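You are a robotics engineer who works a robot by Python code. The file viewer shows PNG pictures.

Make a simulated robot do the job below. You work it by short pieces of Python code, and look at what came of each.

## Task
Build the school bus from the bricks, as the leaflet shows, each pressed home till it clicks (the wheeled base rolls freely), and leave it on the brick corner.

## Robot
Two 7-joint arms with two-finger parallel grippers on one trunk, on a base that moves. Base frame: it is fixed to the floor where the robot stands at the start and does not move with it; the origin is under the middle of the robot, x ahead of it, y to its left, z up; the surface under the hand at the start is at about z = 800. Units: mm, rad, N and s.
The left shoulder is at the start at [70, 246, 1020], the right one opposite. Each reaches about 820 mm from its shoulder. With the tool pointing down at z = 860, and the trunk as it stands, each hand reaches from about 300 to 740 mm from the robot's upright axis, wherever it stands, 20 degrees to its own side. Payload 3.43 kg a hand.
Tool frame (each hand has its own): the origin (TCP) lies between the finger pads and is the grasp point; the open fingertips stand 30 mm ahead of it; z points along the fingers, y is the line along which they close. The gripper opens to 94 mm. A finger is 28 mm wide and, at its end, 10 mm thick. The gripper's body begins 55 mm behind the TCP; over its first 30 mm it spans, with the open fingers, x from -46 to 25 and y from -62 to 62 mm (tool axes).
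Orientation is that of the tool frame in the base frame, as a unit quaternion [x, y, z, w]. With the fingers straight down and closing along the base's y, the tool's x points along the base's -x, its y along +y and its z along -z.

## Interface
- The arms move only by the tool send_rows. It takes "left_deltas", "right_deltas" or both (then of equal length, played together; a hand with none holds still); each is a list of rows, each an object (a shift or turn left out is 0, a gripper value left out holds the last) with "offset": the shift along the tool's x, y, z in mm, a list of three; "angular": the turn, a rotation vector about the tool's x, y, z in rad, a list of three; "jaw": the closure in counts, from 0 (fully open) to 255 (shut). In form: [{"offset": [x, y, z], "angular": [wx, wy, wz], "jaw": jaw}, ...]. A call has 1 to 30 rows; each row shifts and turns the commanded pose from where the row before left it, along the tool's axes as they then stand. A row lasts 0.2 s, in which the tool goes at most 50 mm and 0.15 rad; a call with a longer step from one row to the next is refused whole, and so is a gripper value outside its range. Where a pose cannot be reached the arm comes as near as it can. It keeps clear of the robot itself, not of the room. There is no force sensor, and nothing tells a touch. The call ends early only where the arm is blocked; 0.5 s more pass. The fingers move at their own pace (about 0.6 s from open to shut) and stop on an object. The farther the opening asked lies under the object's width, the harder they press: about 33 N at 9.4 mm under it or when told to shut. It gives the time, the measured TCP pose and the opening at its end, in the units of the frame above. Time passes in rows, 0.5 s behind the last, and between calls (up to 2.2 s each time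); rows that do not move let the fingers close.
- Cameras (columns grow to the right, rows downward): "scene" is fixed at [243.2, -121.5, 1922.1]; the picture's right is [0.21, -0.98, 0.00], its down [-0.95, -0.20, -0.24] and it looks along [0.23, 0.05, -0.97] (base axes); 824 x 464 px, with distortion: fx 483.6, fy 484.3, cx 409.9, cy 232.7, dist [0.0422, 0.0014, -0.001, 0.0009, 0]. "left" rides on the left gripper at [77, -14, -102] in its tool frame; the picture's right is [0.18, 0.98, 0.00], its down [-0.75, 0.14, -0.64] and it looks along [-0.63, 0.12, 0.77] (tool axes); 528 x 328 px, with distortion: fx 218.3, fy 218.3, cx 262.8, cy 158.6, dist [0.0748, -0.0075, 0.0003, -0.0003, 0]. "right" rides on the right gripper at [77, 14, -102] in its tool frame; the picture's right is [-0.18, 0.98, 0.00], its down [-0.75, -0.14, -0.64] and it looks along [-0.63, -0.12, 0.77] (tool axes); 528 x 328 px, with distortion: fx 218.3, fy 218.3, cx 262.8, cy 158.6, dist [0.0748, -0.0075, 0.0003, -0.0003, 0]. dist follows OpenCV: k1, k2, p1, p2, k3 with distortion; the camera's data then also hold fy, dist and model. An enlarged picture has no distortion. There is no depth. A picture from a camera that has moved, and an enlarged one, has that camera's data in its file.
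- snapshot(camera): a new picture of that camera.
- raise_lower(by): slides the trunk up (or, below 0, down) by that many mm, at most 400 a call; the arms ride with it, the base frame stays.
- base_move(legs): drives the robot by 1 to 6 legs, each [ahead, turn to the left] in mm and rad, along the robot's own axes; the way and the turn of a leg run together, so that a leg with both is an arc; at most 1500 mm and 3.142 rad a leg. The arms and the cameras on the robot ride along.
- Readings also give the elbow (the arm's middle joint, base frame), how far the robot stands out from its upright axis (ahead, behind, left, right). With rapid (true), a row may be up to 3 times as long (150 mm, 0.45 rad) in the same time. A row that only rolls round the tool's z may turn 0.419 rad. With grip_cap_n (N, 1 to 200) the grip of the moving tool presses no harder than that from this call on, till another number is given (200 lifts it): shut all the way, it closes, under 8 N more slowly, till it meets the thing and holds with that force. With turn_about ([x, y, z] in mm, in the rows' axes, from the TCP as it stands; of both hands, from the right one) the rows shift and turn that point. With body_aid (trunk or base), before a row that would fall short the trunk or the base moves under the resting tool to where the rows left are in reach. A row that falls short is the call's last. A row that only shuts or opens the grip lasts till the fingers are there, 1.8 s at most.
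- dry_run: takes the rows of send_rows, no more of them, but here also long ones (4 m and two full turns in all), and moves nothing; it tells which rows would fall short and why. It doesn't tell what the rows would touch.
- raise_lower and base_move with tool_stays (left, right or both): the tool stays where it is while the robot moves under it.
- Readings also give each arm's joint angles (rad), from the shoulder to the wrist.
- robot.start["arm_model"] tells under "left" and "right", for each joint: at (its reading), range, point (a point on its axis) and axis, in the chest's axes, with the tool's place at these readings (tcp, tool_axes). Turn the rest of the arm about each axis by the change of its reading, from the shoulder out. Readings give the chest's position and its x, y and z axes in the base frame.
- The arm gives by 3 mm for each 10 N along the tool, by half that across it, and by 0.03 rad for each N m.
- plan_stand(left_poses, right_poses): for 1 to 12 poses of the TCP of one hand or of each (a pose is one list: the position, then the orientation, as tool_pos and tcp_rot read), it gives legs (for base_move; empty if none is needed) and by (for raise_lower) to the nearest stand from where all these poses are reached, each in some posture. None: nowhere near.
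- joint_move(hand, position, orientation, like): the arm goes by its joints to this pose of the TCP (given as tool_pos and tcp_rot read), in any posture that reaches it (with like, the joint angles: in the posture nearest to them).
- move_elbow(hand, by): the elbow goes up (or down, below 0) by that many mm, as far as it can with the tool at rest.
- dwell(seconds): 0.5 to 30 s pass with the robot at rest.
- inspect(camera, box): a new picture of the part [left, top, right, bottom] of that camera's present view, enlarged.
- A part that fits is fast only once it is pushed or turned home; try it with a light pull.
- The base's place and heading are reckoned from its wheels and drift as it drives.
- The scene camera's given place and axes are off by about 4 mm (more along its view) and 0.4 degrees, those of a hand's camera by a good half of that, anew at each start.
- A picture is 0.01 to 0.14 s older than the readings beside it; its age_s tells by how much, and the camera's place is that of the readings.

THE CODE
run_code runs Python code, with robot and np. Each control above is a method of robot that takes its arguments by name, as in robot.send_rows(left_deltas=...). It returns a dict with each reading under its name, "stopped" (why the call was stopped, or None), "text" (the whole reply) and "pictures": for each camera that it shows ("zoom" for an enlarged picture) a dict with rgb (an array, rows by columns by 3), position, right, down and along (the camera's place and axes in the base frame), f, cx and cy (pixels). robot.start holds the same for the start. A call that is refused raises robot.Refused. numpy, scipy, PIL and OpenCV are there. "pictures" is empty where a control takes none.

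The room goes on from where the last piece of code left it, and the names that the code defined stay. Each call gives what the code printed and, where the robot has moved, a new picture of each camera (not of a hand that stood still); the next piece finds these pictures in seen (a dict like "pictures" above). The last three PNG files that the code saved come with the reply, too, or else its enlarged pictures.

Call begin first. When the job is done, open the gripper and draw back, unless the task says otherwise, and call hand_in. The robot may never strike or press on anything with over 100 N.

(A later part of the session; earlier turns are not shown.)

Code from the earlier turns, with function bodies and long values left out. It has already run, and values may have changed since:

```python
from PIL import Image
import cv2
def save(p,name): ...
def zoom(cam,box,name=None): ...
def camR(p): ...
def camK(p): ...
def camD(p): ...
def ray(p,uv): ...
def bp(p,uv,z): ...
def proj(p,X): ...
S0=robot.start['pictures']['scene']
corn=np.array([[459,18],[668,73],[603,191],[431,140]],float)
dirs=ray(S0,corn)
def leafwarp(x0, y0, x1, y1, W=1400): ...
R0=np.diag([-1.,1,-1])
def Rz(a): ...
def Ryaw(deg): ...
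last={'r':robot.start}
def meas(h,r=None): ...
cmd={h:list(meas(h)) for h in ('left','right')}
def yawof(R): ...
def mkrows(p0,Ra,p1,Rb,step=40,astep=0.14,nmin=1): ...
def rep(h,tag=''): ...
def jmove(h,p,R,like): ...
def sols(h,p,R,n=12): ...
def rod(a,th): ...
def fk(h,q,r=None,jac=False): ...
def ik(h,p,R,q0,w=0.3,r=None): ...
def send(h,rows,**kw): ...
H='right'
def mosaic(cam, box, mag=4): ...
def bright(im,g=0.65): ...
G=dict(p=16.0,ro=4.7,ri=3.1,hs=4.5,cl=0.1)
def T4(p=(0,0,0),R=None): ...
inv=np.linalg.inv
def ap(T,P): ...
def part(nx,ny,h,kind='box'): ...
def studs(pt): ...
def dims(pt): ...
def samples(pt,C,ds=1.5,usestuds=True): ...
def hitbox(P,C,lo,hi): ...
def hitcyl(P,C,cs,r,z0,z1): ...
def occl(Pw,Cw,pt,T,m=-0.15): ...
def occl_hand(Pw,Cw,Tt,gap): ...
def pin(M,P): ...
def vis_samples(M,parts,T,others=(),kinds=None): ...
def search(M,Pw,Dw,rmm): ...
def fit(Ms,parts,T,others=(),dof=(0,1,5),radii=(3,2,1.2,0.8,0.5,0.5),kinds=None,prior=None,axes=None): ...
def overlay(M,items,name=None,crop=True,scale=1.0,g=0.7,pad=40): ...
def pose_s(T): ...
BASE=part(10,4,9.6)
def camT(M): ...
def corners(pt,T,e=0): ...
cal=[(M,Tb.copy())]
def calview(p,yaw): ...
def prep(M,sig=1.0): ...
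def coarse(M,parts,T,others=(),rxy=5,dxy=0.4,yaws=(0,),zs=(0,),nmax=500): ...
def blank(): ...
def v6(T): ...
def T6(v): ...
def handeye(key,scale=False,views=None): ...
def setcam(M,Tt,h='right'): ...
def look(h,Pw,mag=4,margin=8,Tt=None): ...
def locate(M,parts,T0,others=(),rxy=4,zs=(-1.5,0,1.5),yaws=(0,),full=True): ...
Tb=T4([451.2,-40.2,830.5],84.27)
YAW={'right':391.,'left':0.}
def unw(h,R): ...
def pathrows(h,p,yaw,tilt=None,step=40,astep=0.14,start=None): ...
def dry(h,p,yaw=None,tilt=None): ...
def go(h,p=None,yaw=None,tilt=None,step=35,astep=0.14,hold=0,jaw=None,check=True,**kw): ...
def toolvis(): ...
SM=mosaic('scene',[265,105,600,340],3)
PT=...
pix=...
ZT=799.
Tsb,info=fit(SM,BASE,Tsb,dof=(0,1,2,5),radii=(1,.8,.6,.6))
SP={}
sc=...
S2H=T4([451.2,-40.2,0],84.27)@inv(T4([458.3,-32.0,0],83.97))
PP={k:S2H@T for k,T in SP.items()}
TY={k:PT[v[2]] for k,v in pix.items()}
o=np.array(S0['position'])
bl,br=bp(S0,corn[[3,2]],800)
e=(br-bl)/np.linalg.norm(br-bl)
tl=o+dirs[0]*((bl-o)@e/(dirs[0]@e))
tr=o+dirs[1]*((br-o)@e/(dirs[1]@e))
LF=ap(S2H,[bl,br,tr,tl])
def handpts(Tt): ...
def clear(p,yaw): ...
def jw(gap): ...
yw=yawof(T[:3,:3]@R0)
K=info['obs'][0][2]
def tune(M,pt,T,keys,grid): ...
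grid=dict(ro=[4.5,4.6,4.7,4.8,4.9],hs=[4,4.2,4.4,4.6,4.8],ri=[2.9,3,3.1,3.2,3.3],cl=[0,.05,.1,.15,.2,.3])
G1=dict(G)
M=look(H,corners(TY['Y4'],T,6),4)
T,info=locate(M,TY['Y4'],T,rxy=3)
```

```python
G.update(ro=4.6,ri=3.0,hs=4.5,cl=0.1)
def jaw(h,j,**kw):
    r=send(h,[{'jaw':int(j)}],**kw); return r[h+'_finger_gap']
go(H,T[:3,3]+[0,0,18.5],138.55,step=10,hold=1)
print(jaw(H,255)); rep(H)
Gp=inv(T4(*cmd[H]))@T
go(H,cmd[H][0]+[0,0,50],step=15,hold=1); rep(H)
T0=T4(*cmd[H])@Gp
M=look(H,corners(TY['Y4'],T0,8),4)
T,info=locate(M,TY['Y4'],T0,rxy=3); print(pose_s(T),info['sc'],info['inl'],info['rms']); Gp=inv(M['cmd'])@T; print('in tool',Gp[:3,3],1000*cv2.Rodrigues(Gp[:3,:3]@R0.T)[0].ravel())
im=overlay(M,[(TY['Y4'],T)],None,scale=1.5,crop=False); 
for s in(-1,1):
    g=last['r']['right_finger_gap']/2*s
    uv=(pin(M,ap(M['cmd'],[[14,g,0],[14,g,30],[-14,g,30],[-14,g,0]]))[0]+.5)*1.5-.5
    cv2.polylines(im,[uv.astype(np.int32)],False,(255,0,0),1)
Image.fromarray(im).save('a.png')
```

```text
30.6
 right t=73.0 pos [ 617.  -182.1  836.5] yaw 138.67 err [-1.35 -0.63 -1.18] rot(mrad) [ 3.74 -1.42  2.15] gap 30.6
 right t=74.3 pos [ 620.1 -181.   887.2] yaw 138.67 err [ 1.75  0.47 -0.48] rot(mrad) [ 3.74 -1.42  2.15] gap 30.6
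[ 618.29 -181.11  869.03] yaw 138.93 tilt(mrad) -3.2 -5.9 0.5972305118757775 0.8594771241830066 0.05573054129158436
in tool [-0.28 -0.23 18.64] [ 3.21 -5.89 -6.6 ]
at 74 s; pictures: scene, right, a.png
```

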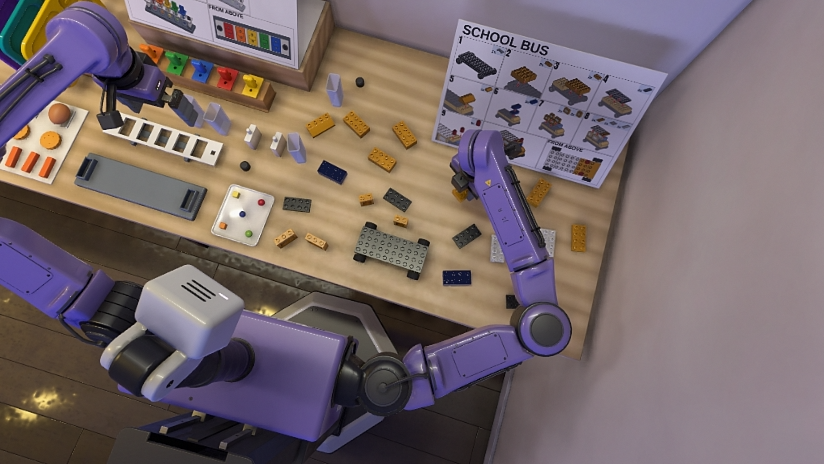

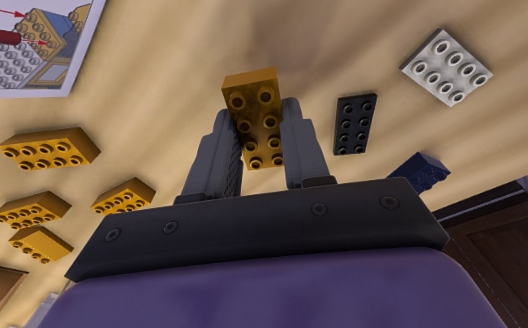

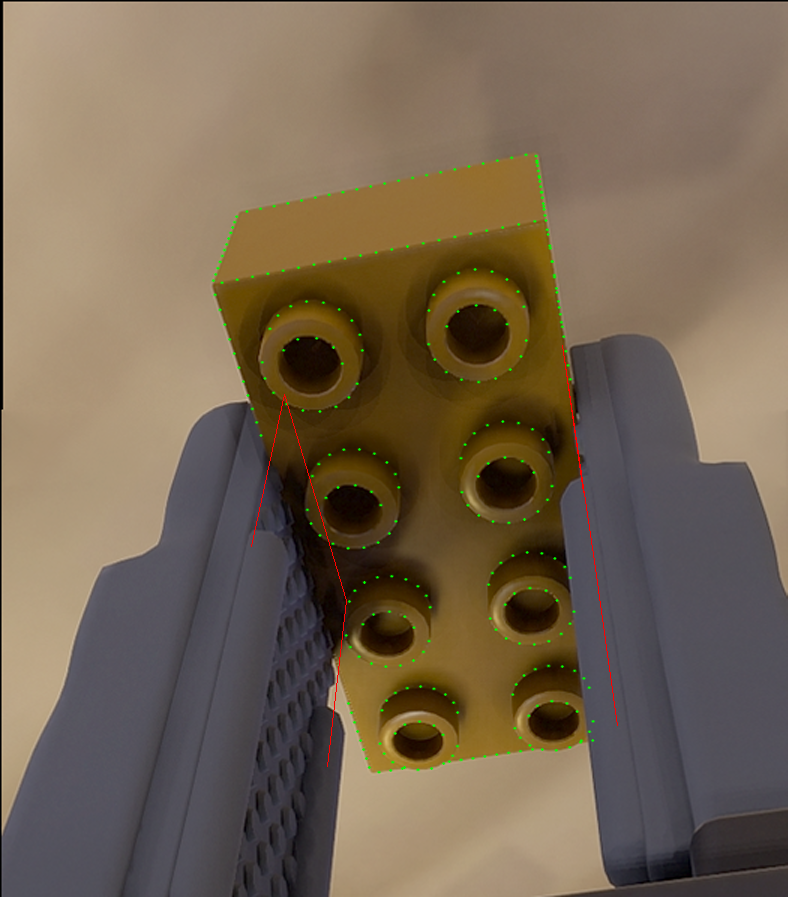

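```python
def occl_hand(Pw,Cw,Tt,gap):
    Ti=inv(Tt);P=ap(Ti,Pw);C=ap(Ti,Cw);g=gap/2
    o=hitbox(P,C,np.array([-46,-66,-90]),np.array([29,66,-52]))
    for s in (-1,1):
        for (xw,y0,y1,z0,z1) in ((10.5,g+.8,g+12,0,31),(13,g+.3,g+13,0,18),(16,g-1.5,g+21,-25,8),(20,g-1.5,g+28,-55,-20)):
            ys=sorted([s*y0,s*y1]); o|=hitbox(P,C,np.array([-xw,ys[0],z0]),np.array([xw,ys[1],z1]))
    return o
ASM=[(BASE,np.eye(4))]; NAMES=['base']
ST=dict(Tb=Tb.copy(),Gp=Gp.copy(),name='Y4')
def tgt(u,v,ztop,yaw=0): return T4([(u-4.5)*16,(v-1.5)*16,ztop],float(yaw))
def symfix(Tp,Tw,pt):
    # choose the symmetric copy of Tp nearest to Tw
    n=1 if pt['kind']=='slope' else (4 if pt['nx']==pt['ny'] else 2)
    c=[Tp@T4(R=360.*k/n) for k in range(n)]
    return max(c,key=lambda T:np.trace(T[:3,:3].T@Tw[:3,:3]))
def relerr(Tb_,Tp,Tt,pt):
    E=inv(Tb_)@Tp; b=ap(E,[0,0,-pt['h']])-ap(Tt,[0,0,-pt['h']]); rv=cv2.Rodrigues(E[:3,:3]@Tt[:3,:3].T)[0].ravel()*1000
    return b,rv
def measure(Tt,mag=3.3,rxy=2.4,zs=(-1.2,0,1.2),quiet=False,dzb=0,pz=(0,)):
    pt=TY[ST['name']]; Tc=T4(*cmd[H]); Tp=Tc@ST['Gp']; Tb_=ST['Tb'].copy(); Tb_[2,3]+=dzb
    pts=np.vstack([corners(pt,Tp,22)]); M=look(H,pts,mag,margin=10)
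    Tb_,ib=locate(M,ASM,Tb_,[(pt,Tp)],rxy=rxy,zs=zs)
    Tp,ip=locate(M,pt,Tp,[(q,Tb_@T) for q,T in ASM[1:]],rxy=0.8,zs=pz)
    if pt['kind']=='round': Tp[:3,:3]=(Tb_@Tt)[:3,:3]
    b,rv=relerr(Tb_,Tp,Tt,pt); Gn=inv(Tc)@Tp
    if not quiet: print('err',b,'rot',np.round(rv),'| bus %.1f %.1f %.1f yaw %.2f'%(*Tb_[:3,3],yawof(Tb_[:3,:3]@R0)),'| grip',Gn[:3,3],'| cmdz %.1f'%cmd[H][0][2],'| q %.2f/%.2f n%d'%(ib['inl'],ip['inl'],ib['n']))
    ST.update(M=M,Tb=Tb_,Tp=Tp,Gp=Gn,ok=ib['inl']>0.55 and ip['inl']>0.55,err=b,rv=rv)
    return b,rv
def show(name='a.png',scale=1.0):
    pt=TY[ST['name']]; overlay(ST['M'],[(ASM,ST['Tb'],[(pt,ST['Tp'])]),(pt,ST['Tp'],[(q,ST['Tb']@T) for q,T in ASM[1:]])],name,scale=scale,crop=False)
def tiltof(R): return cv2.Rodrigues(R@Ryaw(yawof(R)).T)[0].ravel()
def shift(d,dyaw=0,dtilt=None,hold=2,step=10):
    # d in bus axes; turn about the held piece's bottom
    Rb=Rz(np.radians(yawof(ST['Tb'][:3,:3]@R0))); p,R=cmd[H]
    rv=np.array([0,0,dyaw])+(0 if dtilt is None else Rb@np.r_[dtilt,0]); dR=cv2.Rodrigues(rv*1.0)[0]
    c=ap(T4(p,R)@ST['Gp'],[0,0,-TY[ST['name']]['h']]); Rn=dR@R
    return go(H,c+dR@(p-c)+Rb@np.array(d,float),unw(H,Rn),tiltof(Rn),hold=hold,step=step)
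def hover(Tt,tyaw,dz,off=(0,0),zsafe=None):
    pt=TY[ST['name']]; Tb_=T4(ST['Tb'][:3,3],yawof(ST['Tb'][:3,:3]@R0)); Tw=Tb_@T4([*off,0])@Tt
    Tp=symfix(T4([0,0,0],Ryaw(tyaw))@ST['Gp'],Tw,pt); ST['Gp']=inv(T4([0,0,0],Ryaw(tyaw)))@Tp
    y=tyaw+(((yawof(Tw[:3,:3]@R0)-yawof(Tp[:3,:3]@R0))+180)%360-180 if pt['kind']!='round' else 0)
    assert abs(y-tyaw)<15,(y,tyaw)
    p=Tw[:3,3]+[0,0,dz]-Ryaw(y)@ST['Gp'][:3,3]
    zs_=max(zsafe or 0,p[2]+15,cmd[H][0][2]); 
    if zs_>cmd[H][0][2]+1: go(H,[*cmd[H][0][:2],zs_])
    go(H,[p[0],p[1],zs_],y,tilt=[0,0,0],astep=0.15); go(H,p,step=15,hold=2)
def align(Tt,dz,off=(0,0),tol=0.4,n=6,tilt=False):
    for i in range(n):
        b,rv=measure(Tt); assert ST['ok'],'poor fit'
        e=np.array([off[0],off[1],dz])-b
        if np.abs(e[:2]).max()<tol and abs(rv[2])<7 and abs(e[2])<1.2: return True
        if i==n-1: return False
        k=1.0 if np.abs(e[:2]).max()>1.2 else 0.75
        shift(e*[k,k,1 if abs(e[2])>1 else 0],-rv[2]/1000*(abs(rv[2])>3),-rv[:2]/1000*0.8 if (tilt and i==0) else None)
TA=tgt(1.5,0.5,19.2)
hover(TA,264.3,14,zsafe=915); print(last['r']['right_joint angles'],last['r']['right_elbow'])
measure(TA,rxy=5,zs=(-3,-1.5,0,1.5,3)); show()
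```

```text
[1.81, 1.279, 1.515, 2.386, 1.079, 2.005, -1.049] [278.0, -369.3, 1044.5]
err [-0.51  0.21 13.18] rot [ 0. -4. -7.] | bus 451.4 -39.6 831.4 yaw 84.54 | grip [ 0.02 -0.14 18.14] | cmdz 882.3 | q 0.84/0.88 n346
at 79 s; pictures: scene, right, a.png
```

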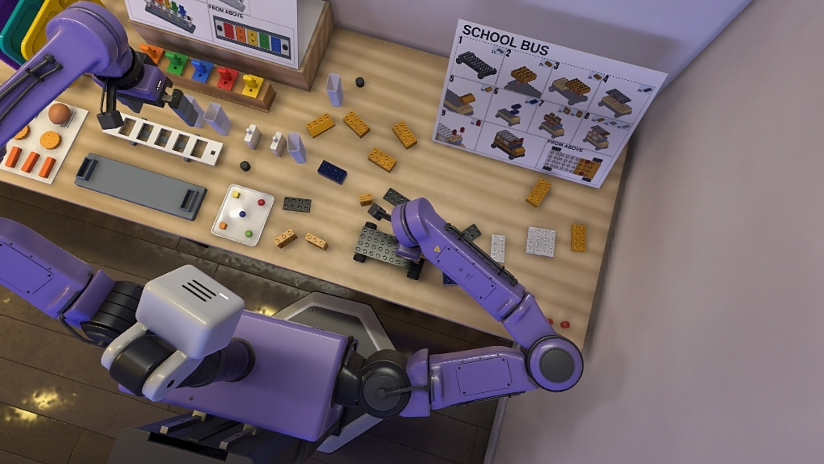

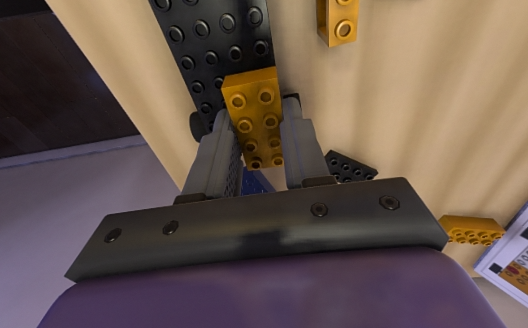

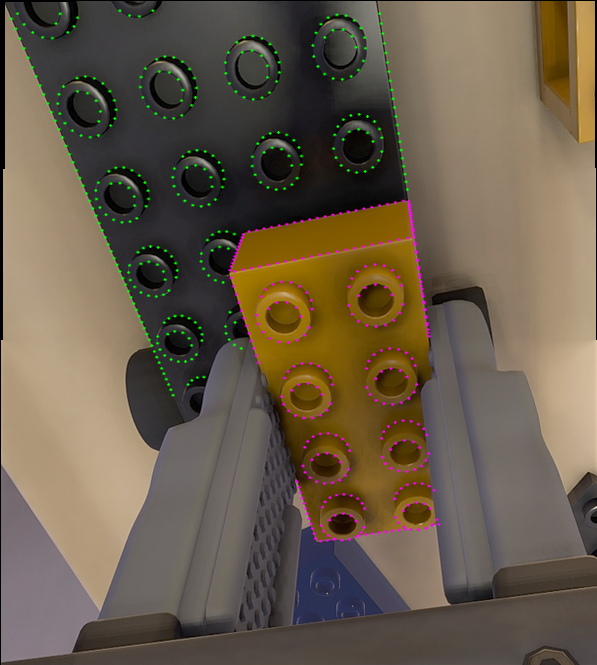

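```python
print(align(TA,7))
for i in range(6):
    shift([0,0,-2]); b,rv=measure(TA,zs=(-1,0,1,2),pz=(-1,0,1)); print('     meas-cmd',meas(H)[0]-cmd[H][0],last['r']['right_finger_gap'])
show()
```

```text
err [-0.51  0.22 13.15] rot [ 0. -5. -7.] | bus 451.4 -39.6 831.4 yaw 84.55 | grip [ 0.01 -0.14 18.17] | cmdz 882.3 | q 0.85/0.90 n344
err [ 1.47 -0.16  6.97] rot [ 1. -3.  2.] | bus 451.1 -41.2 831.5 yaw 84.50 | grip [ 0.01 -0.14 18.18] | cmdz 876.2 | q 0.85/0.87 n343
err [-0.41 -0.66  6.88] rot [ 0. -3.  1.] | bus 450.5 -40.7 831.6 yaw 84.47 | grip [ 0.01 -0.13 18.15] | cmdz 876.2 | q 0.85/0.91 n337
err [-0.71  0.13  6.81] rot [-1. -3.  2.] | bus 450.8 -40.1 831.7 yaw 84.47 | grip [ 0.01 -0.14 18.16] | cmdz 876.2 | q 0.85/0.87 n337
err [0.21 0.4  7.5 ] rot [ 5. -3.  1.] | bus 451.1 -40.6 830.9 yaw 84.48 | grip [-0.02 -0.15 18.22] | cmdz 876.2 | q 0.87/0.93 n336
True
err [0.2  0.14 5.25] rot [ 2. -5.  2.] | bus 450.9 -40.5 831.1 yaw 84.49 | grip [-0.01 -0.13 18.2 ] | cmdz 874.2 | q 0.87/0.87 n335
     meas-cmd [-0.28  0.01 -0.29] 30.5
err [-0.03  0.81  3.27] rot [ 3. -6. -0.] | bus 451.6 -40.3 831.1 yaw 84.50 | grip [ 0.02 -0.12 18.11] | cmdz 872.2 | q 0.86/0.93 n331
     meas-cmd [ 0.42 -0.19 -0.59] 30.5
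err [-0.58  0.09  2.65] rot [-0. -4.  0.] | bus 450.8 -39.7 829.8 yaw 84.56 | grip [-0.02 -0.14 18.23] | cmdz 870.2 | q 0.85/0.87 n333
     meas-cmd [0.32 0.31 0.71] 30.5
err [-0.57  0.06  2.53] rot [ 0. -5.  0.] | bus 450.8 -39.7 827.8 yaw 84.57 | grip [-0.02 -0.15 18.22] | cmdz 868.2 | q 0.85/0.87 n333
     meas-cmd [-0.28  0.51  2.51] 30.5
err [-0.61  0.09  2.15] rot [-0. -5. -0.] | bus 450.8 -39.7 826.2 yaw 84.59 | grip [-0.05 -0.16 18.28] | cmdz 866.2 | q 0.84/0.88 n332
     meas-cmd [0.02 0.51 4.81] 30.5
err [-0.62  0.11  1.96] rot [-2. -6. -1.] | bus 450.8 -39.7 824.4 yaw 84.59 | grip [-0.04 -0.15 18.27] | cmdz 864.2 | q 0.85/0.87 n331
     meas-cmd [-0.38  0.31  7.81] 30.5
at 87 s; pictures: scene, right, a.png
```

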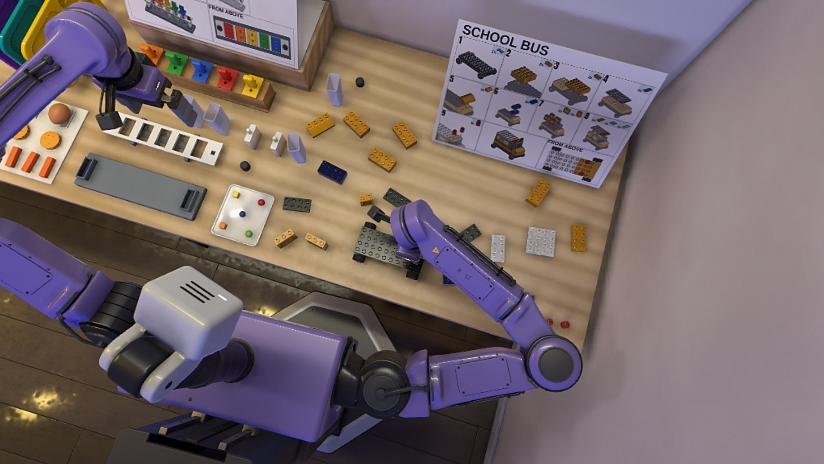

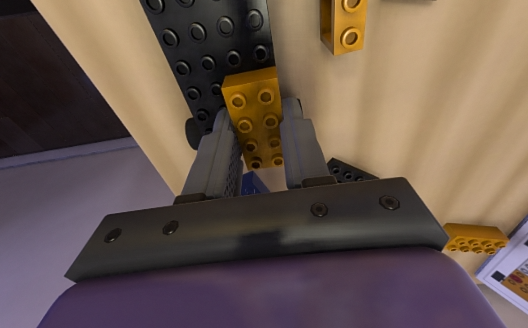

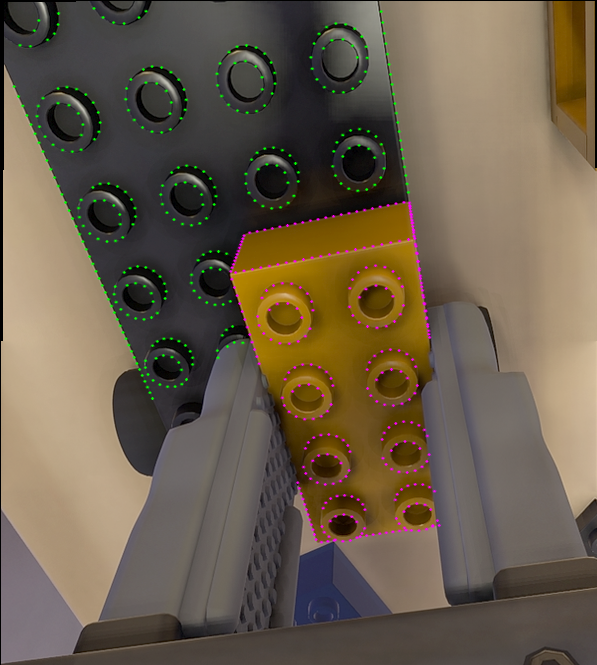

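```python
for i in range(4):
    shift([0,0,-1.7]); b,rv=measure(TA,zs=(-2,-1,0,1),pz=(-1,0,1)); print('     meas-cmd',meas(H)[0]-cmd[H][0],last['r']['right_finger_gap'])
    if b[2]<0.7: break
show()
```

```text
err [-0.61  0.07  1.83] rot [-3. -5. -0.] | bus 450.8 -39.7 822.8 yaw 84.57 | grip [-0.04 -0.16 18.28] | cmdz 862.5 | q 0.86/0.88 n332
     meas-cmd [-0.38  0.41  9.41] 30.5
err [-0.62  0.11  1.61] rot [-5. -6. -1.] | bus 450.8 -39.7 821.3 yaw 84.60 | grip [-0.04 -0.15 18.25] | cmdz 860.8 | q 0.86/0.89 n333
     meas-cmd [-0.48  0.71 10.81] 30.5
err [-0.63  0.16 -0.96] rot [ 1. -3. -1.] | bus 450.8 -39.7 822.2 yaw 84.57 | grip [-0.07 -0.18 18.29] | cmdz 859.1 | q 0.86/0.92 n332
     meas-cmd [-0.48  0.61  9.11] 30.5
at 89 s; pictures: scene, right, a.png
```

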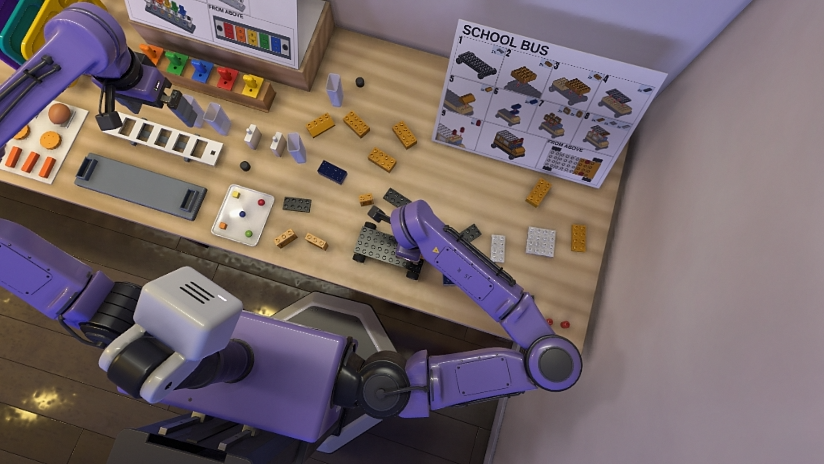

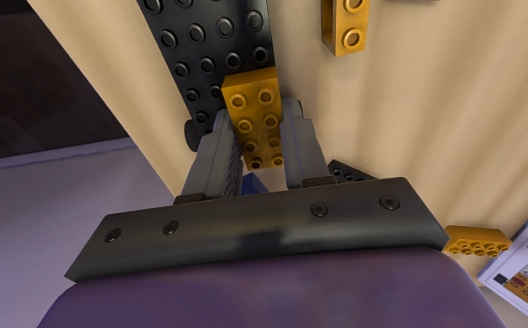

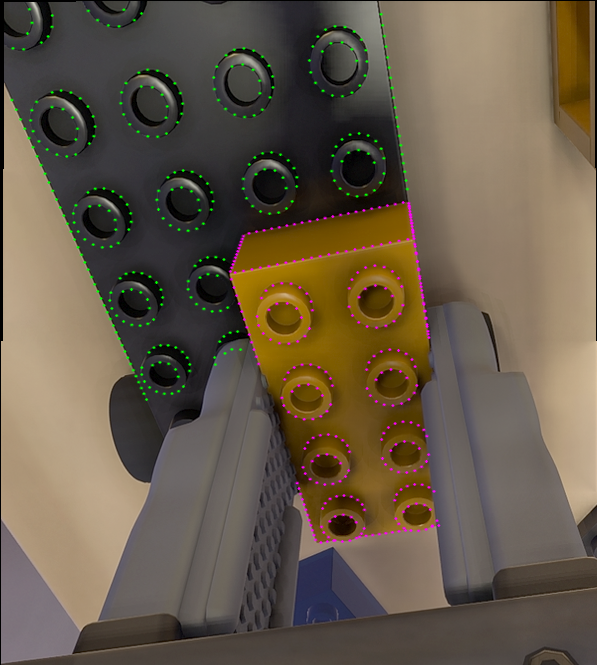

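```python
shift([0,0,8.5],hold=1); b,rv=measure(TA,dzb=8,zs=(-2,-1,0,1,2)); 
MA=ST['M']
print(jaw(H,jw(44)))
go(H,cmd[H][0]+[0,0,30],step=15,hold=2)
M=look(H,corners(BASE,ST['Tb']),4)
Tb1,ib=locate(M,ASM,ST['Tb'],[(TY['Y4'],ST['Tb']@TA)]); 
for MM,Tb_ in ((M,Tb1),(MA,ST['Tb'])):
  for kinds in (None,[0],[0,1,2],[3,4,5],[3,5]):
    Tb2,ib=fit(MM,ASM,Tb_,[(TY['Y4'],Tb_@TA)],dof=range(6),radii=(.6,.5,.4,.4),kinds=kinds if kinds not in ([0],[0,1,2]) else None)
    Tp,ip=fit(MM,TY['Y4'],Tb_@TA,dof=range(6),radii=(.8,.6,.5,.4,.4),kinds=kinds); print(kinds,relerr(Tb2,Tp,TA,TY['Y4']),ib['inl'],ip['inl'])
overlay(M,[(ASM+[(TY['Y4'],TA)],Tb1)],'a.png',scale=1.5);
```

```text
err [-0.63  0.14 -0.98] rot [ 2. -3. -1.] | bus 450.8 -39.7 830.7 yaw 84.57 | grip [-0.07 -0.16 18.27] | cmdz 867.6 | q 0.87/0.90 n330
43.5
None (array([-0.61,  0.2 , -1.02]), array([ 6.88, -0.48, -0.98])) 0.8756218905472637 0.9266503667481663
[0] (array([-0.51,  0.15, -0.93]), array([ 3.23, -3.9 , -1.76])) 0.8756218905472637 0.9047619047619048
[0, 1, 2] (array([-0.75,  0.2 , -1.31]), array([1.38, 1.  , 1.24])) 0.8756218905472637 0.9333333333333333
[3, 4, 5] (array([-0.06,  0.06, -0.12]), array([-0.32, -2.2 , -0.99])) 0.8452012383900929 0.9402173913043478
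[3, 5] (array([-0.18,  0.1 , -0.49]), array([ 3.04, -0.81,  0.25])) 0.8226600985221675 0.9732142857142857
None (array([-0.63,  0.14, -0.96]), array([ 1.6 , -2.59, -0.53])) 0.8662613981762918 0.8955696202531646
[0] (array([-0.35, -0.02, -0.64]), array([-4.01, -8.96,  0.12])) 0.8662613981762918 0.9428571428571428
[0, 1, 2] (array([-0.77,  0.17, -1.24]), array([-3.32, -1.46,  2.86])) 0.8662613981762918 0.9779411764705882
[3, 4, 5] (array([-0.2 ,  0.16, -0.51]), array([ 4.43, -2.33, -1.27])) 0.8364312267657993 0.9120879120879121
[3, 5] (array([-0.27,  0.27, -1.06]), array([13.91, -3.48, -1.82])) 0.7454545454545455 0.954954954954955
at 91 s; pictures: scene, right, a.png
```

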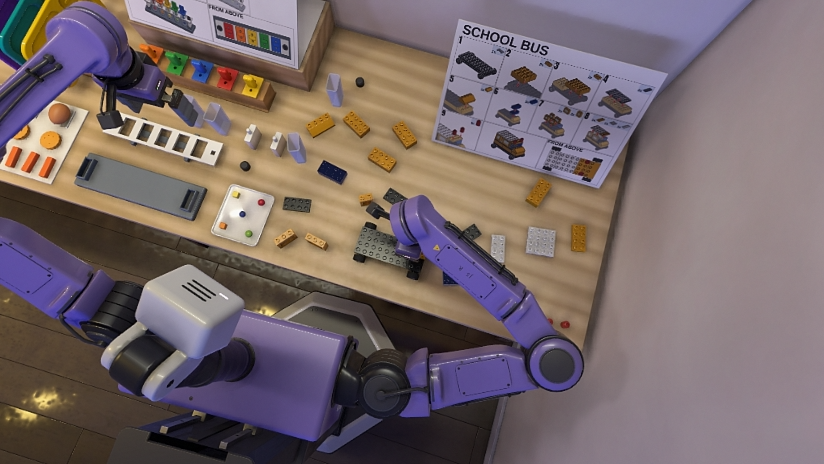

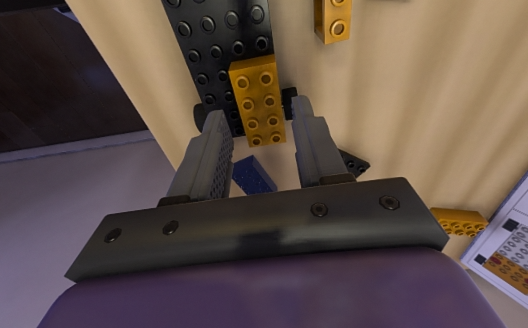

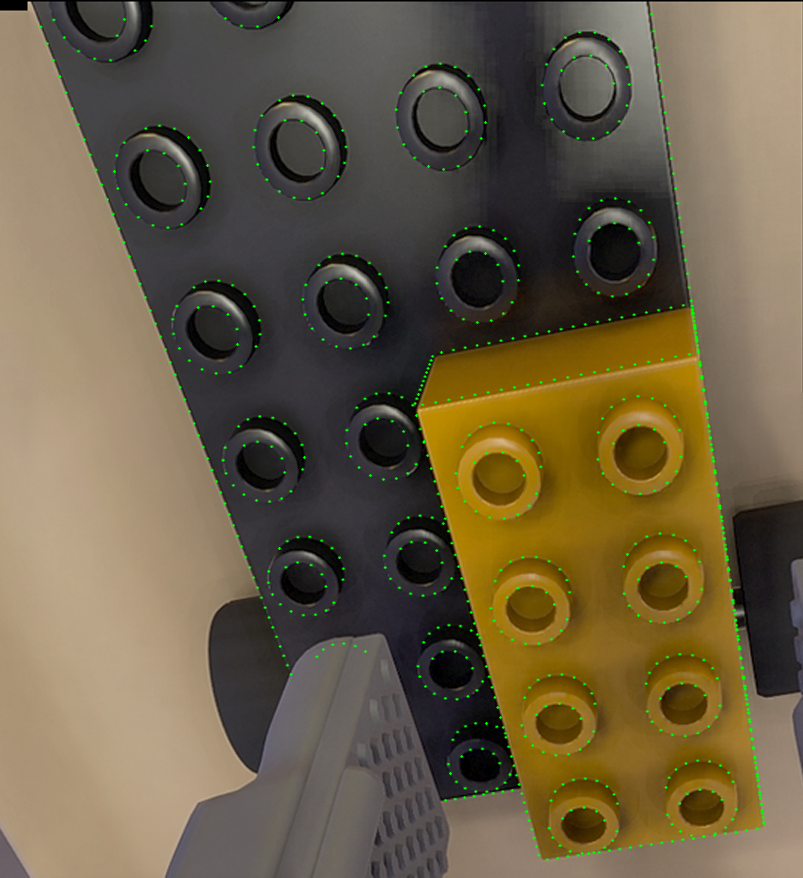

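```python
def edgeoff(M,pt,T,others=()):
    P,D,K=vis_samples(M,[(pt,np.eye(4))],T,others,[0,1]); a,b,h=dims(pt)
    q,n,w,sc=search(M,ap(T,P),D@T[:3,:3].T,0.7)
    for k,z in((0,0),(1,-h)):
      for nm,ax,s in(('+x',0,1),('-x',0,-1),('+y',1,1),('-y',1,-1)):
        sel=(K==k)&(np.abs(P[:,ax]-s*(a,b)[ax])<1e-6)&(w>.3)
        if sel.sum()<4: continue
        d=np.zeros(3);d[ax]=s; u0=pin(M,ap(T,P[sel]))[0];u1=pin(M,ap(T,P[sel]+d))[0]
        o=((q[sel]-u0)*n[sel]).sum(1)/((u1-u0)*n[sel]).sum(1); print('   ',k,nm,'%.2f'%(np.median(o)-G['cl']),sel.sum(),end=';')
    print()
Tp,ip=fit(M,TY['Y4'],Tb1@TA,dof=range(6),radii=(.8,.6,.5,.4,.4),kinds=[3,4,5]); edgeoff(M,TY['Y4'],Tp)
for MM,T in cal[:9:2]:
    Tq,_=fit(MM,BASE,T,dof=range(6),radii=(.5,.4,.4),kinds=[3,4,5]); edgeoff(MM,BASE,Tq)
blank()
```

```text
0 +x -0.29 21;    0 -x -0.23 21;    0 +y -0.13 42;    0 -y -0.27 42;    1 +x -0.40 21;    1 -y -0.15 42;
    0 +x 0.01 33;    0 -x -0.26 15;    0 +y -0.18 101;    0 -y -0.09 106;
    0 +x -0.32 42;    0 +y -0.13 95;    0 -y -0.10 102;
    0 +x -0.18 42;    0 -x -0.18 31;    0 +y -0.24 98;    0 -y -0.09 106;
    0 +x -0.25 42;    0 -x -0.23 28;    0 +y -0.19 106;    0 -y -0.27 87;
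    0 +y -0.20 98;    0 -y -0.26 90;
at 91 s; pictures: n.png
```

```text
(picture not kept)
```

```python
G['cl']=0.22
ASM.append((TY['Y4'],TA)); NAMES.append('Y4'); ST['Tb']=Tb1
DONE={'Y4'}
def pyaw(T): return yawof(T[:3,:3]@R0)
def travel(p,yaw,z=915,jaw_=None):
    p=np.array(p,float); z=max(z,p[2]); w,l=clear(p,yaw); w2,l2=clear([p[0],p[1],z],yaw); assert min(w,w2)>20 and min(l,l2)>10,(w,l,w2,l2)
    if cmd[H][0][2]<z-1: go(H,[*cmd[H][0][:2],z],step=25)
    y0=YAW[H]
    for s in np.linspace(0,1,9):
        pp=cmd[H][0]*(1-s)+np.array([p[0],p[1],z])*s; c=clear(pp,y0*(1-s)+yaw*s); assert c[0]>20 and c[1]>10,(s,c)
    go(H,[p[0],p[1],z],yaw,tilt=[0,0,0],astep=0.15,jaw=jaw_); go(H,p,step=20,hold=2)
    e=last['r']['right_elbow']; assert e[2]>900 and e[1]>-410,e
def nearby(name):
    return [(TY[k],PP[k]) for k in PP if k!=name and k not in DONE and np.linalg.norm(PP[k][:2,3]-PP[name][:2,3])<120]
def approach(name,mode,yaw0,extra=16,z=915,off=(0,0)):
    pt=TY[name];T=PP[name]; per=180 if pt['nx']!=pt['ny'] else 90
    def ty(T):
        if pt['kind']=='round': return yaw0
        y=pyaw(T)+(90 if mode=='l' else 0); return y+per*np.round((yaw0-y)/per)
    width=16*(pt['nx'] if mode=='l' else pt['ny']); y=ty(T)
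    travel(T[:3,3]+[0,0,62],y,z,jw(min(94,width+extra)))
    M=look(H,corners(pt,T,8),4); T,i1=locate(M,pt,T,nearby(name),rxy=6.4,zs=(-3,-1.5,0,1.5,3),full=pt['kind']!='round'); T=T4(T[:3,3],pyaw(T))
    assert i1['inl']>0.55,('poor fit',i1['inl']); y=ty(T)
    go(H,T[:3,3]+[0,0,39]+Ryaw(y)@[*off,0],y,step=15,hold=2)
    M=look(H,corners(pt,T,8),4); T,i2=locate(M,pt,T,nearby(name),rxy=3.2,full=False)
    PP[name]=T; ST.update(name=name,pickM=M,py=ty(T),width=width,poff=off); print(name,pose_s(T),'q %.2f %.2f'%(i1['inl'],i2['inl']),'tool yaw %.1f'%ST['py'],clear(cmd[H][0],y),last['r']['right_joint angles'])
    assert i2['inl']>0.55
def grasp(overlap,lift=45,fine=False,**kw):
    name=ST['name'];pt=TY[name];T=PP[name]; o=Ryaw(ST['py'])@[*ST['poff'],0]
    go(H,T[:3,3]+[0,0,30-overlap]+o,ST['py'],step=8,hold=2)
    for i in range(4 if fine else 0):
        M=look(H,corners(pt,T,8),4); T,i2=locate(M,pt,T,nearby(name),rxy=2.4,full=False); e=T[:3,3]+[0,0,30-overlap]+o-cmd[H][0]; print('   fine',e)
        if abs(e[2])<0.45 and np.abs(e[:2]).max()<1.2: break
        if i<3: go(H,cmd[H][0]+0.8*e,hold=2); T[:3,3]+=0
    g=jaw(H,255,**kw); Gp=inv(T4(*cmd[H]))@T
    go(H,cmd[H][0]+[0,0,lift],step=15,hold=1); T0=T4(*cmd[H])@Gp
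    M=look(H,corners(pt,T0,8),4); T,info=locate(M,pt,T0,rxy=3.2,full=pt['kind']!='round'); Gp=inv(M['cmd'])@T
    ST.update(Gp=Gp,pickM=M,pickT=T); DONE.add(name)
    print('gap',g,last['r']['right_finger_gap'],'grip',Gp[:3,3],'tilt',np.round(1000*tiltof(T[:3,:3]@R0)[:2]),'q %.2f'%info['inl'])
    assert info['inl']>0.55 and abs(g-ST['width'])<4
def press(Tt,d0=10.5,dmax=16,thr=1.2):
    # lower to rest on the studs, check, then press till it clicks
    b=ST['err']; shift([0,0,2.2-b[2]],step=3); b,rv=measure(Tt,zs=(-2,-1,0,1))
    assert b[2]<4.3 and np.abs(b[:2]).max()<1.3,'not entered'
    z0=cmd[H][0][2]-2.2; zb=ST['Tb'][2,3]+(b[2]-2.2); d=d0
    while True:
        dz=z0-d-cmd[H][0][2]; shift([0,0,dz],step=2.5); b,rv=measure(Tt,dzb=zb-d-1.5-ST['Tb'][2,3],zs=(-3,-2,-1,0,1,2,3),pz=(-2,-1,0,1))
        if b[2]<thr or d>=dmax or not ST['ok']: break
        d+=1.8
    give=zb-ST['Tb'][2,3]; print('   clicked' if b[2]<thr else '   NOT clicked','give %.1f'%give)
    shift([0,0,give-0.5],hold=1,step=5); ST['Tb'][2,3]+=give-0.5
    return b[2]<thr
def release(Tt,extra=9,up=32,add=True):
    jaw(H,jw(min(94,ST['width']+extra))); go(H,cmd[H][0]+[0,0,up],step=12,hold=2)
    ST['target']=Tt; return verify(ST['name'],Tt,add)
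def verify(name,Tt,add=True):
    pt=TY[name]; Tb_=ST['Tb']; M=look(H,corners(pt,Tb_@Tt,32),3.5); A=[a for a,n in zip(ASM,NAMES) if n!=name]
    Tb_,ib=locate(M,A,Tb_,[(pt,Tb_@Tt)],rxy=4,zs=(-2,-1,0,1,2)); Tp,ip=locate(M,pt,Tb_@Tt,[(q,Tb_@T) for q,T in A[1:]],rxy=2,zs=(0,1,2,3,4,5),full=pt['kind']!='round')
    b,rv=relerr(Tb_,Tp,Tt,pt); ST.update(M=M,Tb=Tb_,Tp=Tp,err=b,rv=rv); print('verify',name,b,np.round(rv),'q %.2f/%.2f'%(ib['inl'],ip['inl']),pose_s(Tb_))
    if add and abs(b[2])<1.3 and name not in NAMES: ASM.append((pt,Tt)); NAMES.append(name)
    return b
approach('Y3','l',160); grasp(11.5)
TB=tgt(1.5,2.5,19.2)
hover(TB,174.3,27,off=(0,1.5),zsafe=915); measure(TB,rxy=5,zs=(-3,-1.5,0,1.5,3)); show()
```

```text
Y3 [666.51  31.96 816.02] yaw 68.29 tilt(mrad) 0.0 0.0 q 0.82 0.84 tool yaw 158.3 (528, 78) [1.548, 0.49, 1.676, 1.456, 0.859, 2.044, 0.628]
gap 62.1 62.1 grip [ 0.01 -0.15 17.66] tilt [ 5. -1.] q 0.89
err [-1.16  3.45 25.97] rot [-3. -9. -1.] | bus 453.3 -39.7 832.2 yaw 84.11 | grip [ 0.23 -0.12 17.41] | cmdz 895.1 | q 0.88/0.88 n703
at 104 s; pictures: scene, right, a.png
```

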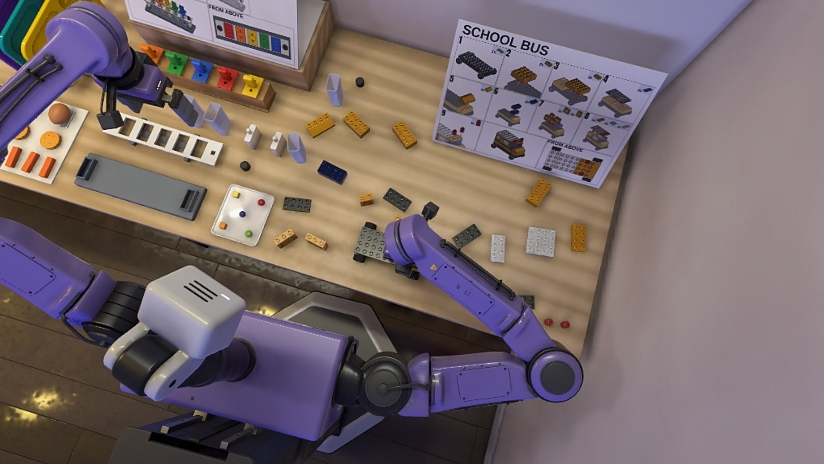

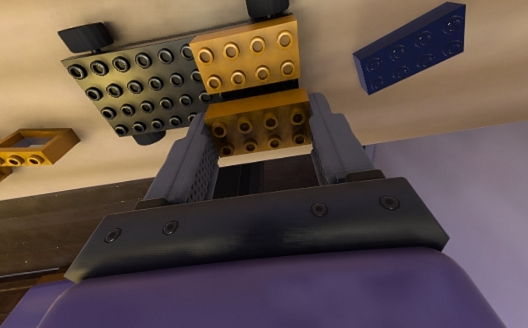

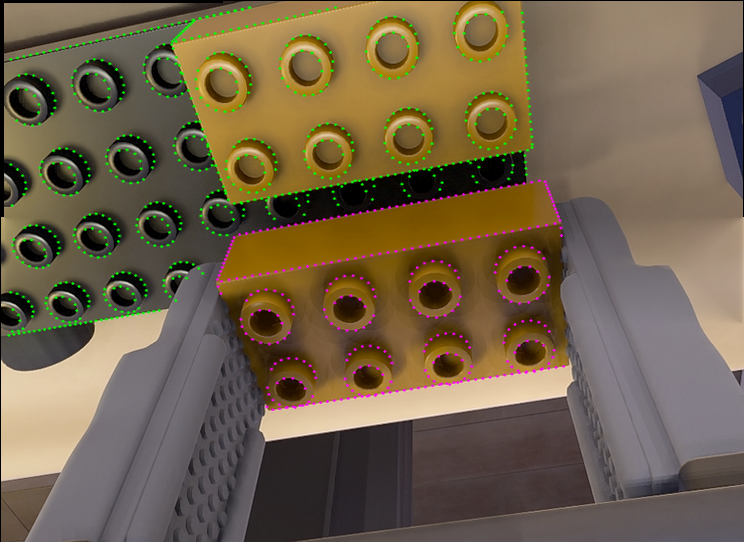

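```python
b=ST['err']; shift([-b[0],2.0-b[1],14-b[2]]); print(align(TB,6.8,off=(0,0.2),tol=0.45))
ok=press(TB)
if ok: release(TB)
show()
```

```text
err [-0.4  -0.02 15.04] rot [-6. -1.  6.] | bus 451.7 -39.2 831.6 yaw 84.00 | grip [ 0.53 -0.06 17.03] | cmdz 883.1 | q 0.92/0.89 n617
err [-0.04 -0.07  5.38] rot [-5. -2. -5.] | bus 451.2 -39.1 833.0 yaw 84.23 | grip [ 0.4  -0.08 17.18] | cmdz 874.9 | q 0.92/0.88 n596
err [-0.02 -0.15  7.19] rot [-3.  0.  3.] | bus 451.0 -39.1 832.6 yaw 84.15 | grip [ 0.44 -0.06 17.14] | cmdz 876.3 | q 0.93/0.89 n596
True
err [ 1.17 -0.02  4.05] rot [-5.  3.  2.] | bus 451.1 -40.3 830.9 yaw 84.11 | grip [ 0.38 -0.08 17.2 ] | cmdz 871.3 | q 0.94/0.88 n595
err [ 1.13 -0.09  3.97] rot [-10.   8.   1.] | bus 450.9 -40.2 818.4 yaw 84.21 | grip [ 0.41 -0.09 17.13] | cmdz 858.6 | q 0.93/0.88 n593
err [ 1.15 -0.1   3.97] rot [-11.   6.  -0.] | bus 450.9 -40.2 816.7 yaw 84.24 | grip [ 0.45 -0.09 17.06] | cmdz 856.8 | q 0.92/0.88 n595
err [ 1.16 -0.05  3.93] rot [-12.   7.  -0.] | bus 450.9 -40.2 814.8 yaw 84.24 | grip [ 0.43 -0.11 17.08] | cmdz 855.0 | q 0.91/0.88 n596
err [ 1.14 -0.1   3.97] rot [-14.   7.  -0.] | bus 450.8 -40.2 813.1 yaw 84.26 | grip [ 0.46 -0.1  17.02] | cmdz 853.2 | q 0.92/0.89 n594
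STOPPED ['right_tool_pos: [431.0, -85.7, 871.6]', 'right_tcp_rot: [0.999, -0.049, 0.004, 0.003]', 'right_finger_gap: 62.1', 'right_joint angles: [1.644, 1.33, 1.684, 2.501, 1.031, 2.053, 0.553]', 'right_elbow: [266.5, -373.0, 1024.3]', "right joints allow a turn about the tool's z of: [2.443, -3.491]", 'stopped in row 3 (right hand): the arm was blocked; the commanded pose is now the measured one']
Traceback (most recent call last):
  File "code35", line 47, in press
    dz=z0-d-cmd[H][0][2]; shift([0,0,dz],step=2.5); b,rv=measure(Tt,dzb=zb-d-1.5-ST['Tb'][2,3],zs=(-3,-2,-1,0,1,2,3),pz=(-2,-1,0,1))
                          ~~~~~^^^^^^^^^^^^^^^^^^^
  File "code30", line 37, in shift
    return go(H,c+dR@(p-c)+Rb@np.array(d,float),unw(H,Rn),tiltof(Rn),hold=hold,step=step)
  File "code25", line 25, in go
    try: r=send(h,rows,**kw)
           ~~~~^^^^^^^^^^^^^
  File "code16", line 15, in send
    print('STOPPED',[l for l in r['text'].split('\n') if 'stopped' in l or 'reach' in l or l.startswith(h)]); cmd[h]=list(meas(h)); raise RuntimeError('short')
                                                                                                                                    ^^^^^^^^^^^^^^^^^^^^^^^^^^^
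RuntimeError: short
at 112 s; pictures: scene, right, 413_zoom.png, 414_zoom.png, 415_zoom.png
```

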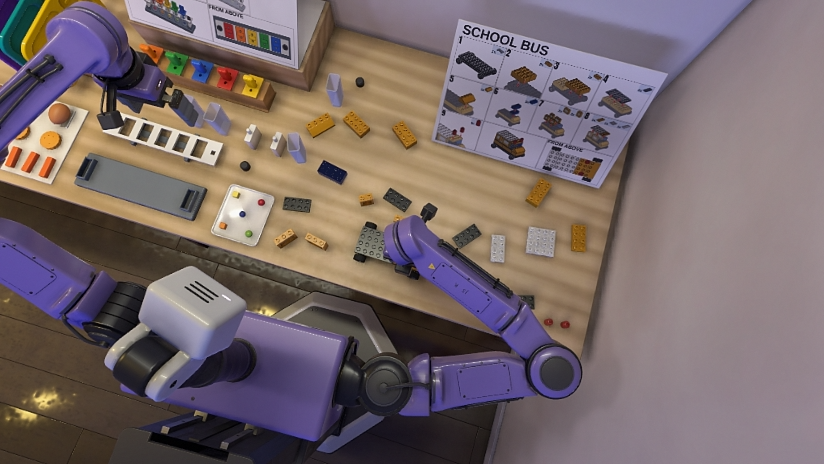

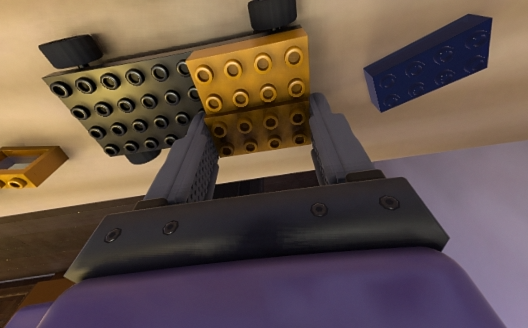

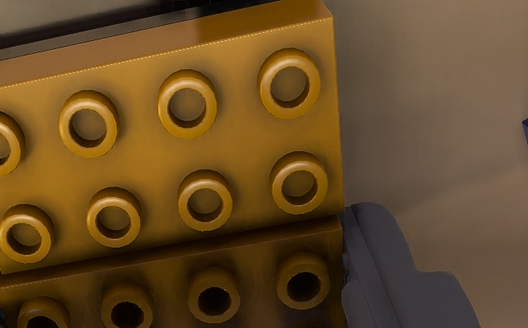

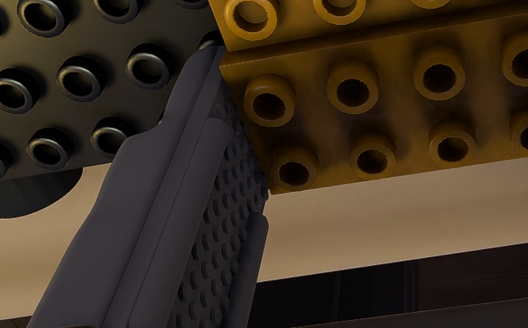

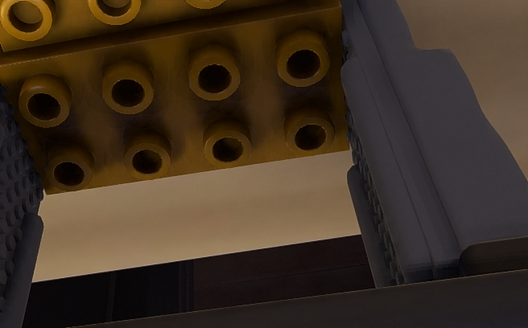

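```python
YAW[H]=unw(H,cmd[H][1]); print(cmd[H][0],YAW[H])
ST['Tb'][2,3]=831.5
go(H,cmd[H][0]+[0,0,3],hold=2)
measure(TB,rxy=4,zs=(-3,-1.5,0,1.5,3))
def enter(Tt,n=14,tol=0.5,zin=3.7,zlow=2.4,zhi=5.6):
    for i in range(n):
        b,rv=ST['err'],ST['rv']; assert ST['ok'],'poor fit'
        exy=np.abs(b[:2]).max(); yawok=abs(rv[2])<9
        if b[2]<zin and exy<0.75: return True
        if exy<tol and yawok:
            shift([0,0,max(zlow-b[2],-2.2) if b[2]>4.6 else -1.2],step=3)
        else:
            k=1.0 if exy>1.2 else 0.8
            if b[2]<4.7:
                shift([0,0,zhi-b[2]+max(0,ST.get('zfree',ST['Tb'][2,3])-ST['Tb'][2,3]-0.5)],hold=0)
            shift([-k*b[0],-k*b[1],min(0,zhi+0.6-b[2])],-rv[2]/1000*(abs(rv[2])>4))
        b,rv=measure(Tt,zs=(-2,-1,0,1,2))
        if b[2]>4.9: ST['zfree']=ST['Tb'][2,3]
    return False
def press(Tt,g0=11.5,gmax=14.5,thr=1.2):
    b=ST['err']; assert b[2]<3.8 and np.abs(b[:2]).max()<0.8,'not entered'
    zb=ST.get('zfree',ST['Tb'][2,3]); want=g0
    for i in range(4):
        give=zb-ST['Tb'][2,3]; dz=want-give+(0.9 if i==0 else 0)
        shift([0,0,-dz],step=2.5); b,rv=measure(Tt,dzb=-dz+2,zs=(-3,-2,-1,0,1,2,3),pz=(-2,-1,0,1))
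        if b[2]<thr or want>=gmax or not ST['ok']: break
        want=min(gmax,want+1.5)
    give=zb-ST['Tb'][2,3]; print('   clicked' if b[2]<thr else '   NOT clicked','give %.1f'%give)
    shift([0,0,give-0.5],hold=1,step=5); ST['Tb'][2,3]+=give-0.5
    return b[2]<thr
ST['zfree']=ST['Tb'][2,3]
print(enter(TB)); show()
```

```text
[431.  -85.7 871.6] 174.38389387492248
err [2.04 0.33 5.65] rot [-16. -10. -25.] | bus 451.1 -41.3 831.6 yaw 85.90 | grip [ 0.41 -0.11 17.11] | cmdz 874.6 | q 0.68/0.90 n617
err [-0.34  0.81  4.94] rot [-15.   7.   2.] | bus 452.2 -41.0 833.2 yaw 85.79 | grip [ 0.49 -0.09 17.  ] | cmdz 874.6 | q 0.95/0.88 n622
err [ 0.33 -0.3   4.85] rot [-12.   6.   3.] | bus 451.7 -41.4 833.3 yaw 85.66 | grip [ 0.41 -0.13 17.13] | cmdz 874.6 | q 0.92/0.87 n593
err [-0.08  0.06  3.45] rot [-13.   7.   3.] | bus 452.1 -41.0 832.5 yaw 85.69 | grip [ 0.44 -0.11 17.08] | cmdz 872.4 | q 0.92/0.87 n587
True
at 115 s; pictures: scene, right, a.png
```

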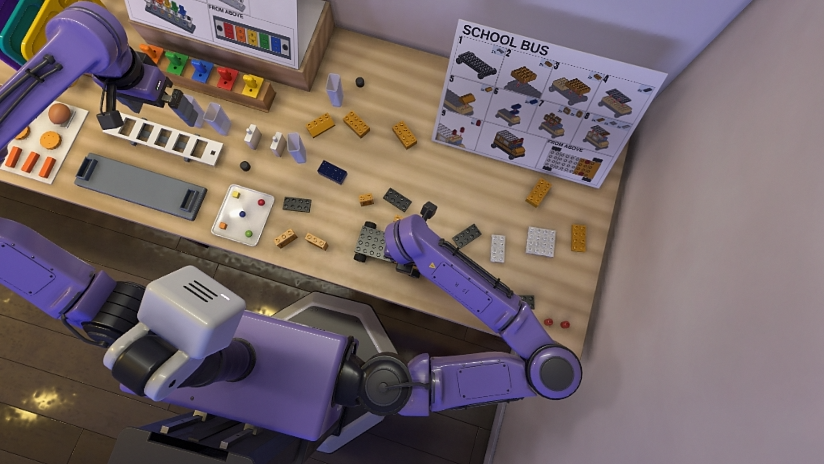

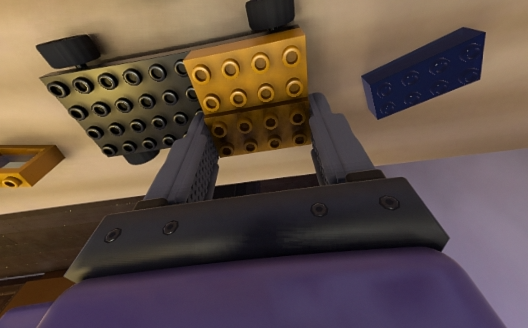

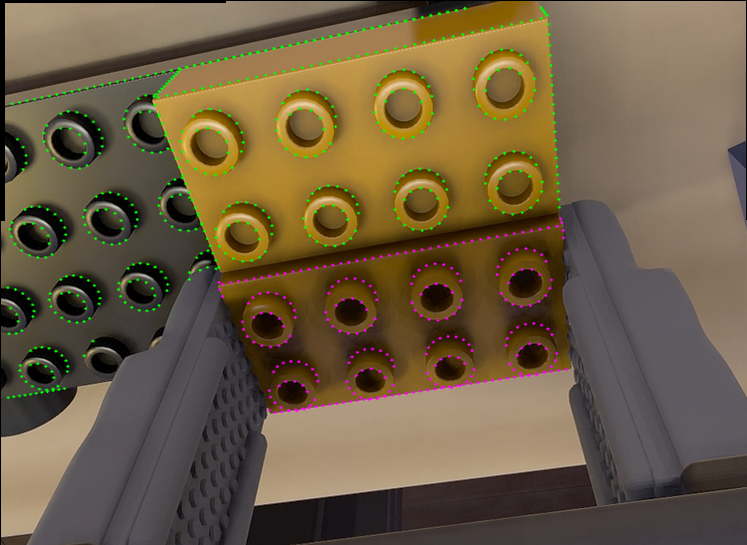

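```python
ST['zfree']=833.0
ok=press(TB)
if ok: release(TB)
show()
```

```text
err [-0.03  0.05  0.11] rot [-20.   2.   1.] | bus 452.1 -41.0 823.7 yaw 85.70 | grip [ 0.42 -0.11 17.09] | cmdz 860.5 | q 0.90/0.86 n584
   clicked give 9.3
verify Y3 [ 0.03 -0.04  0.18] [-19.   1.   1.] q 0.88/0.92 [452.12 -41.36 832.1 ] yaw 85.74 tilt(mrad) -1.5 2.3
at 119 s; pictures: scene, right, a.png
```

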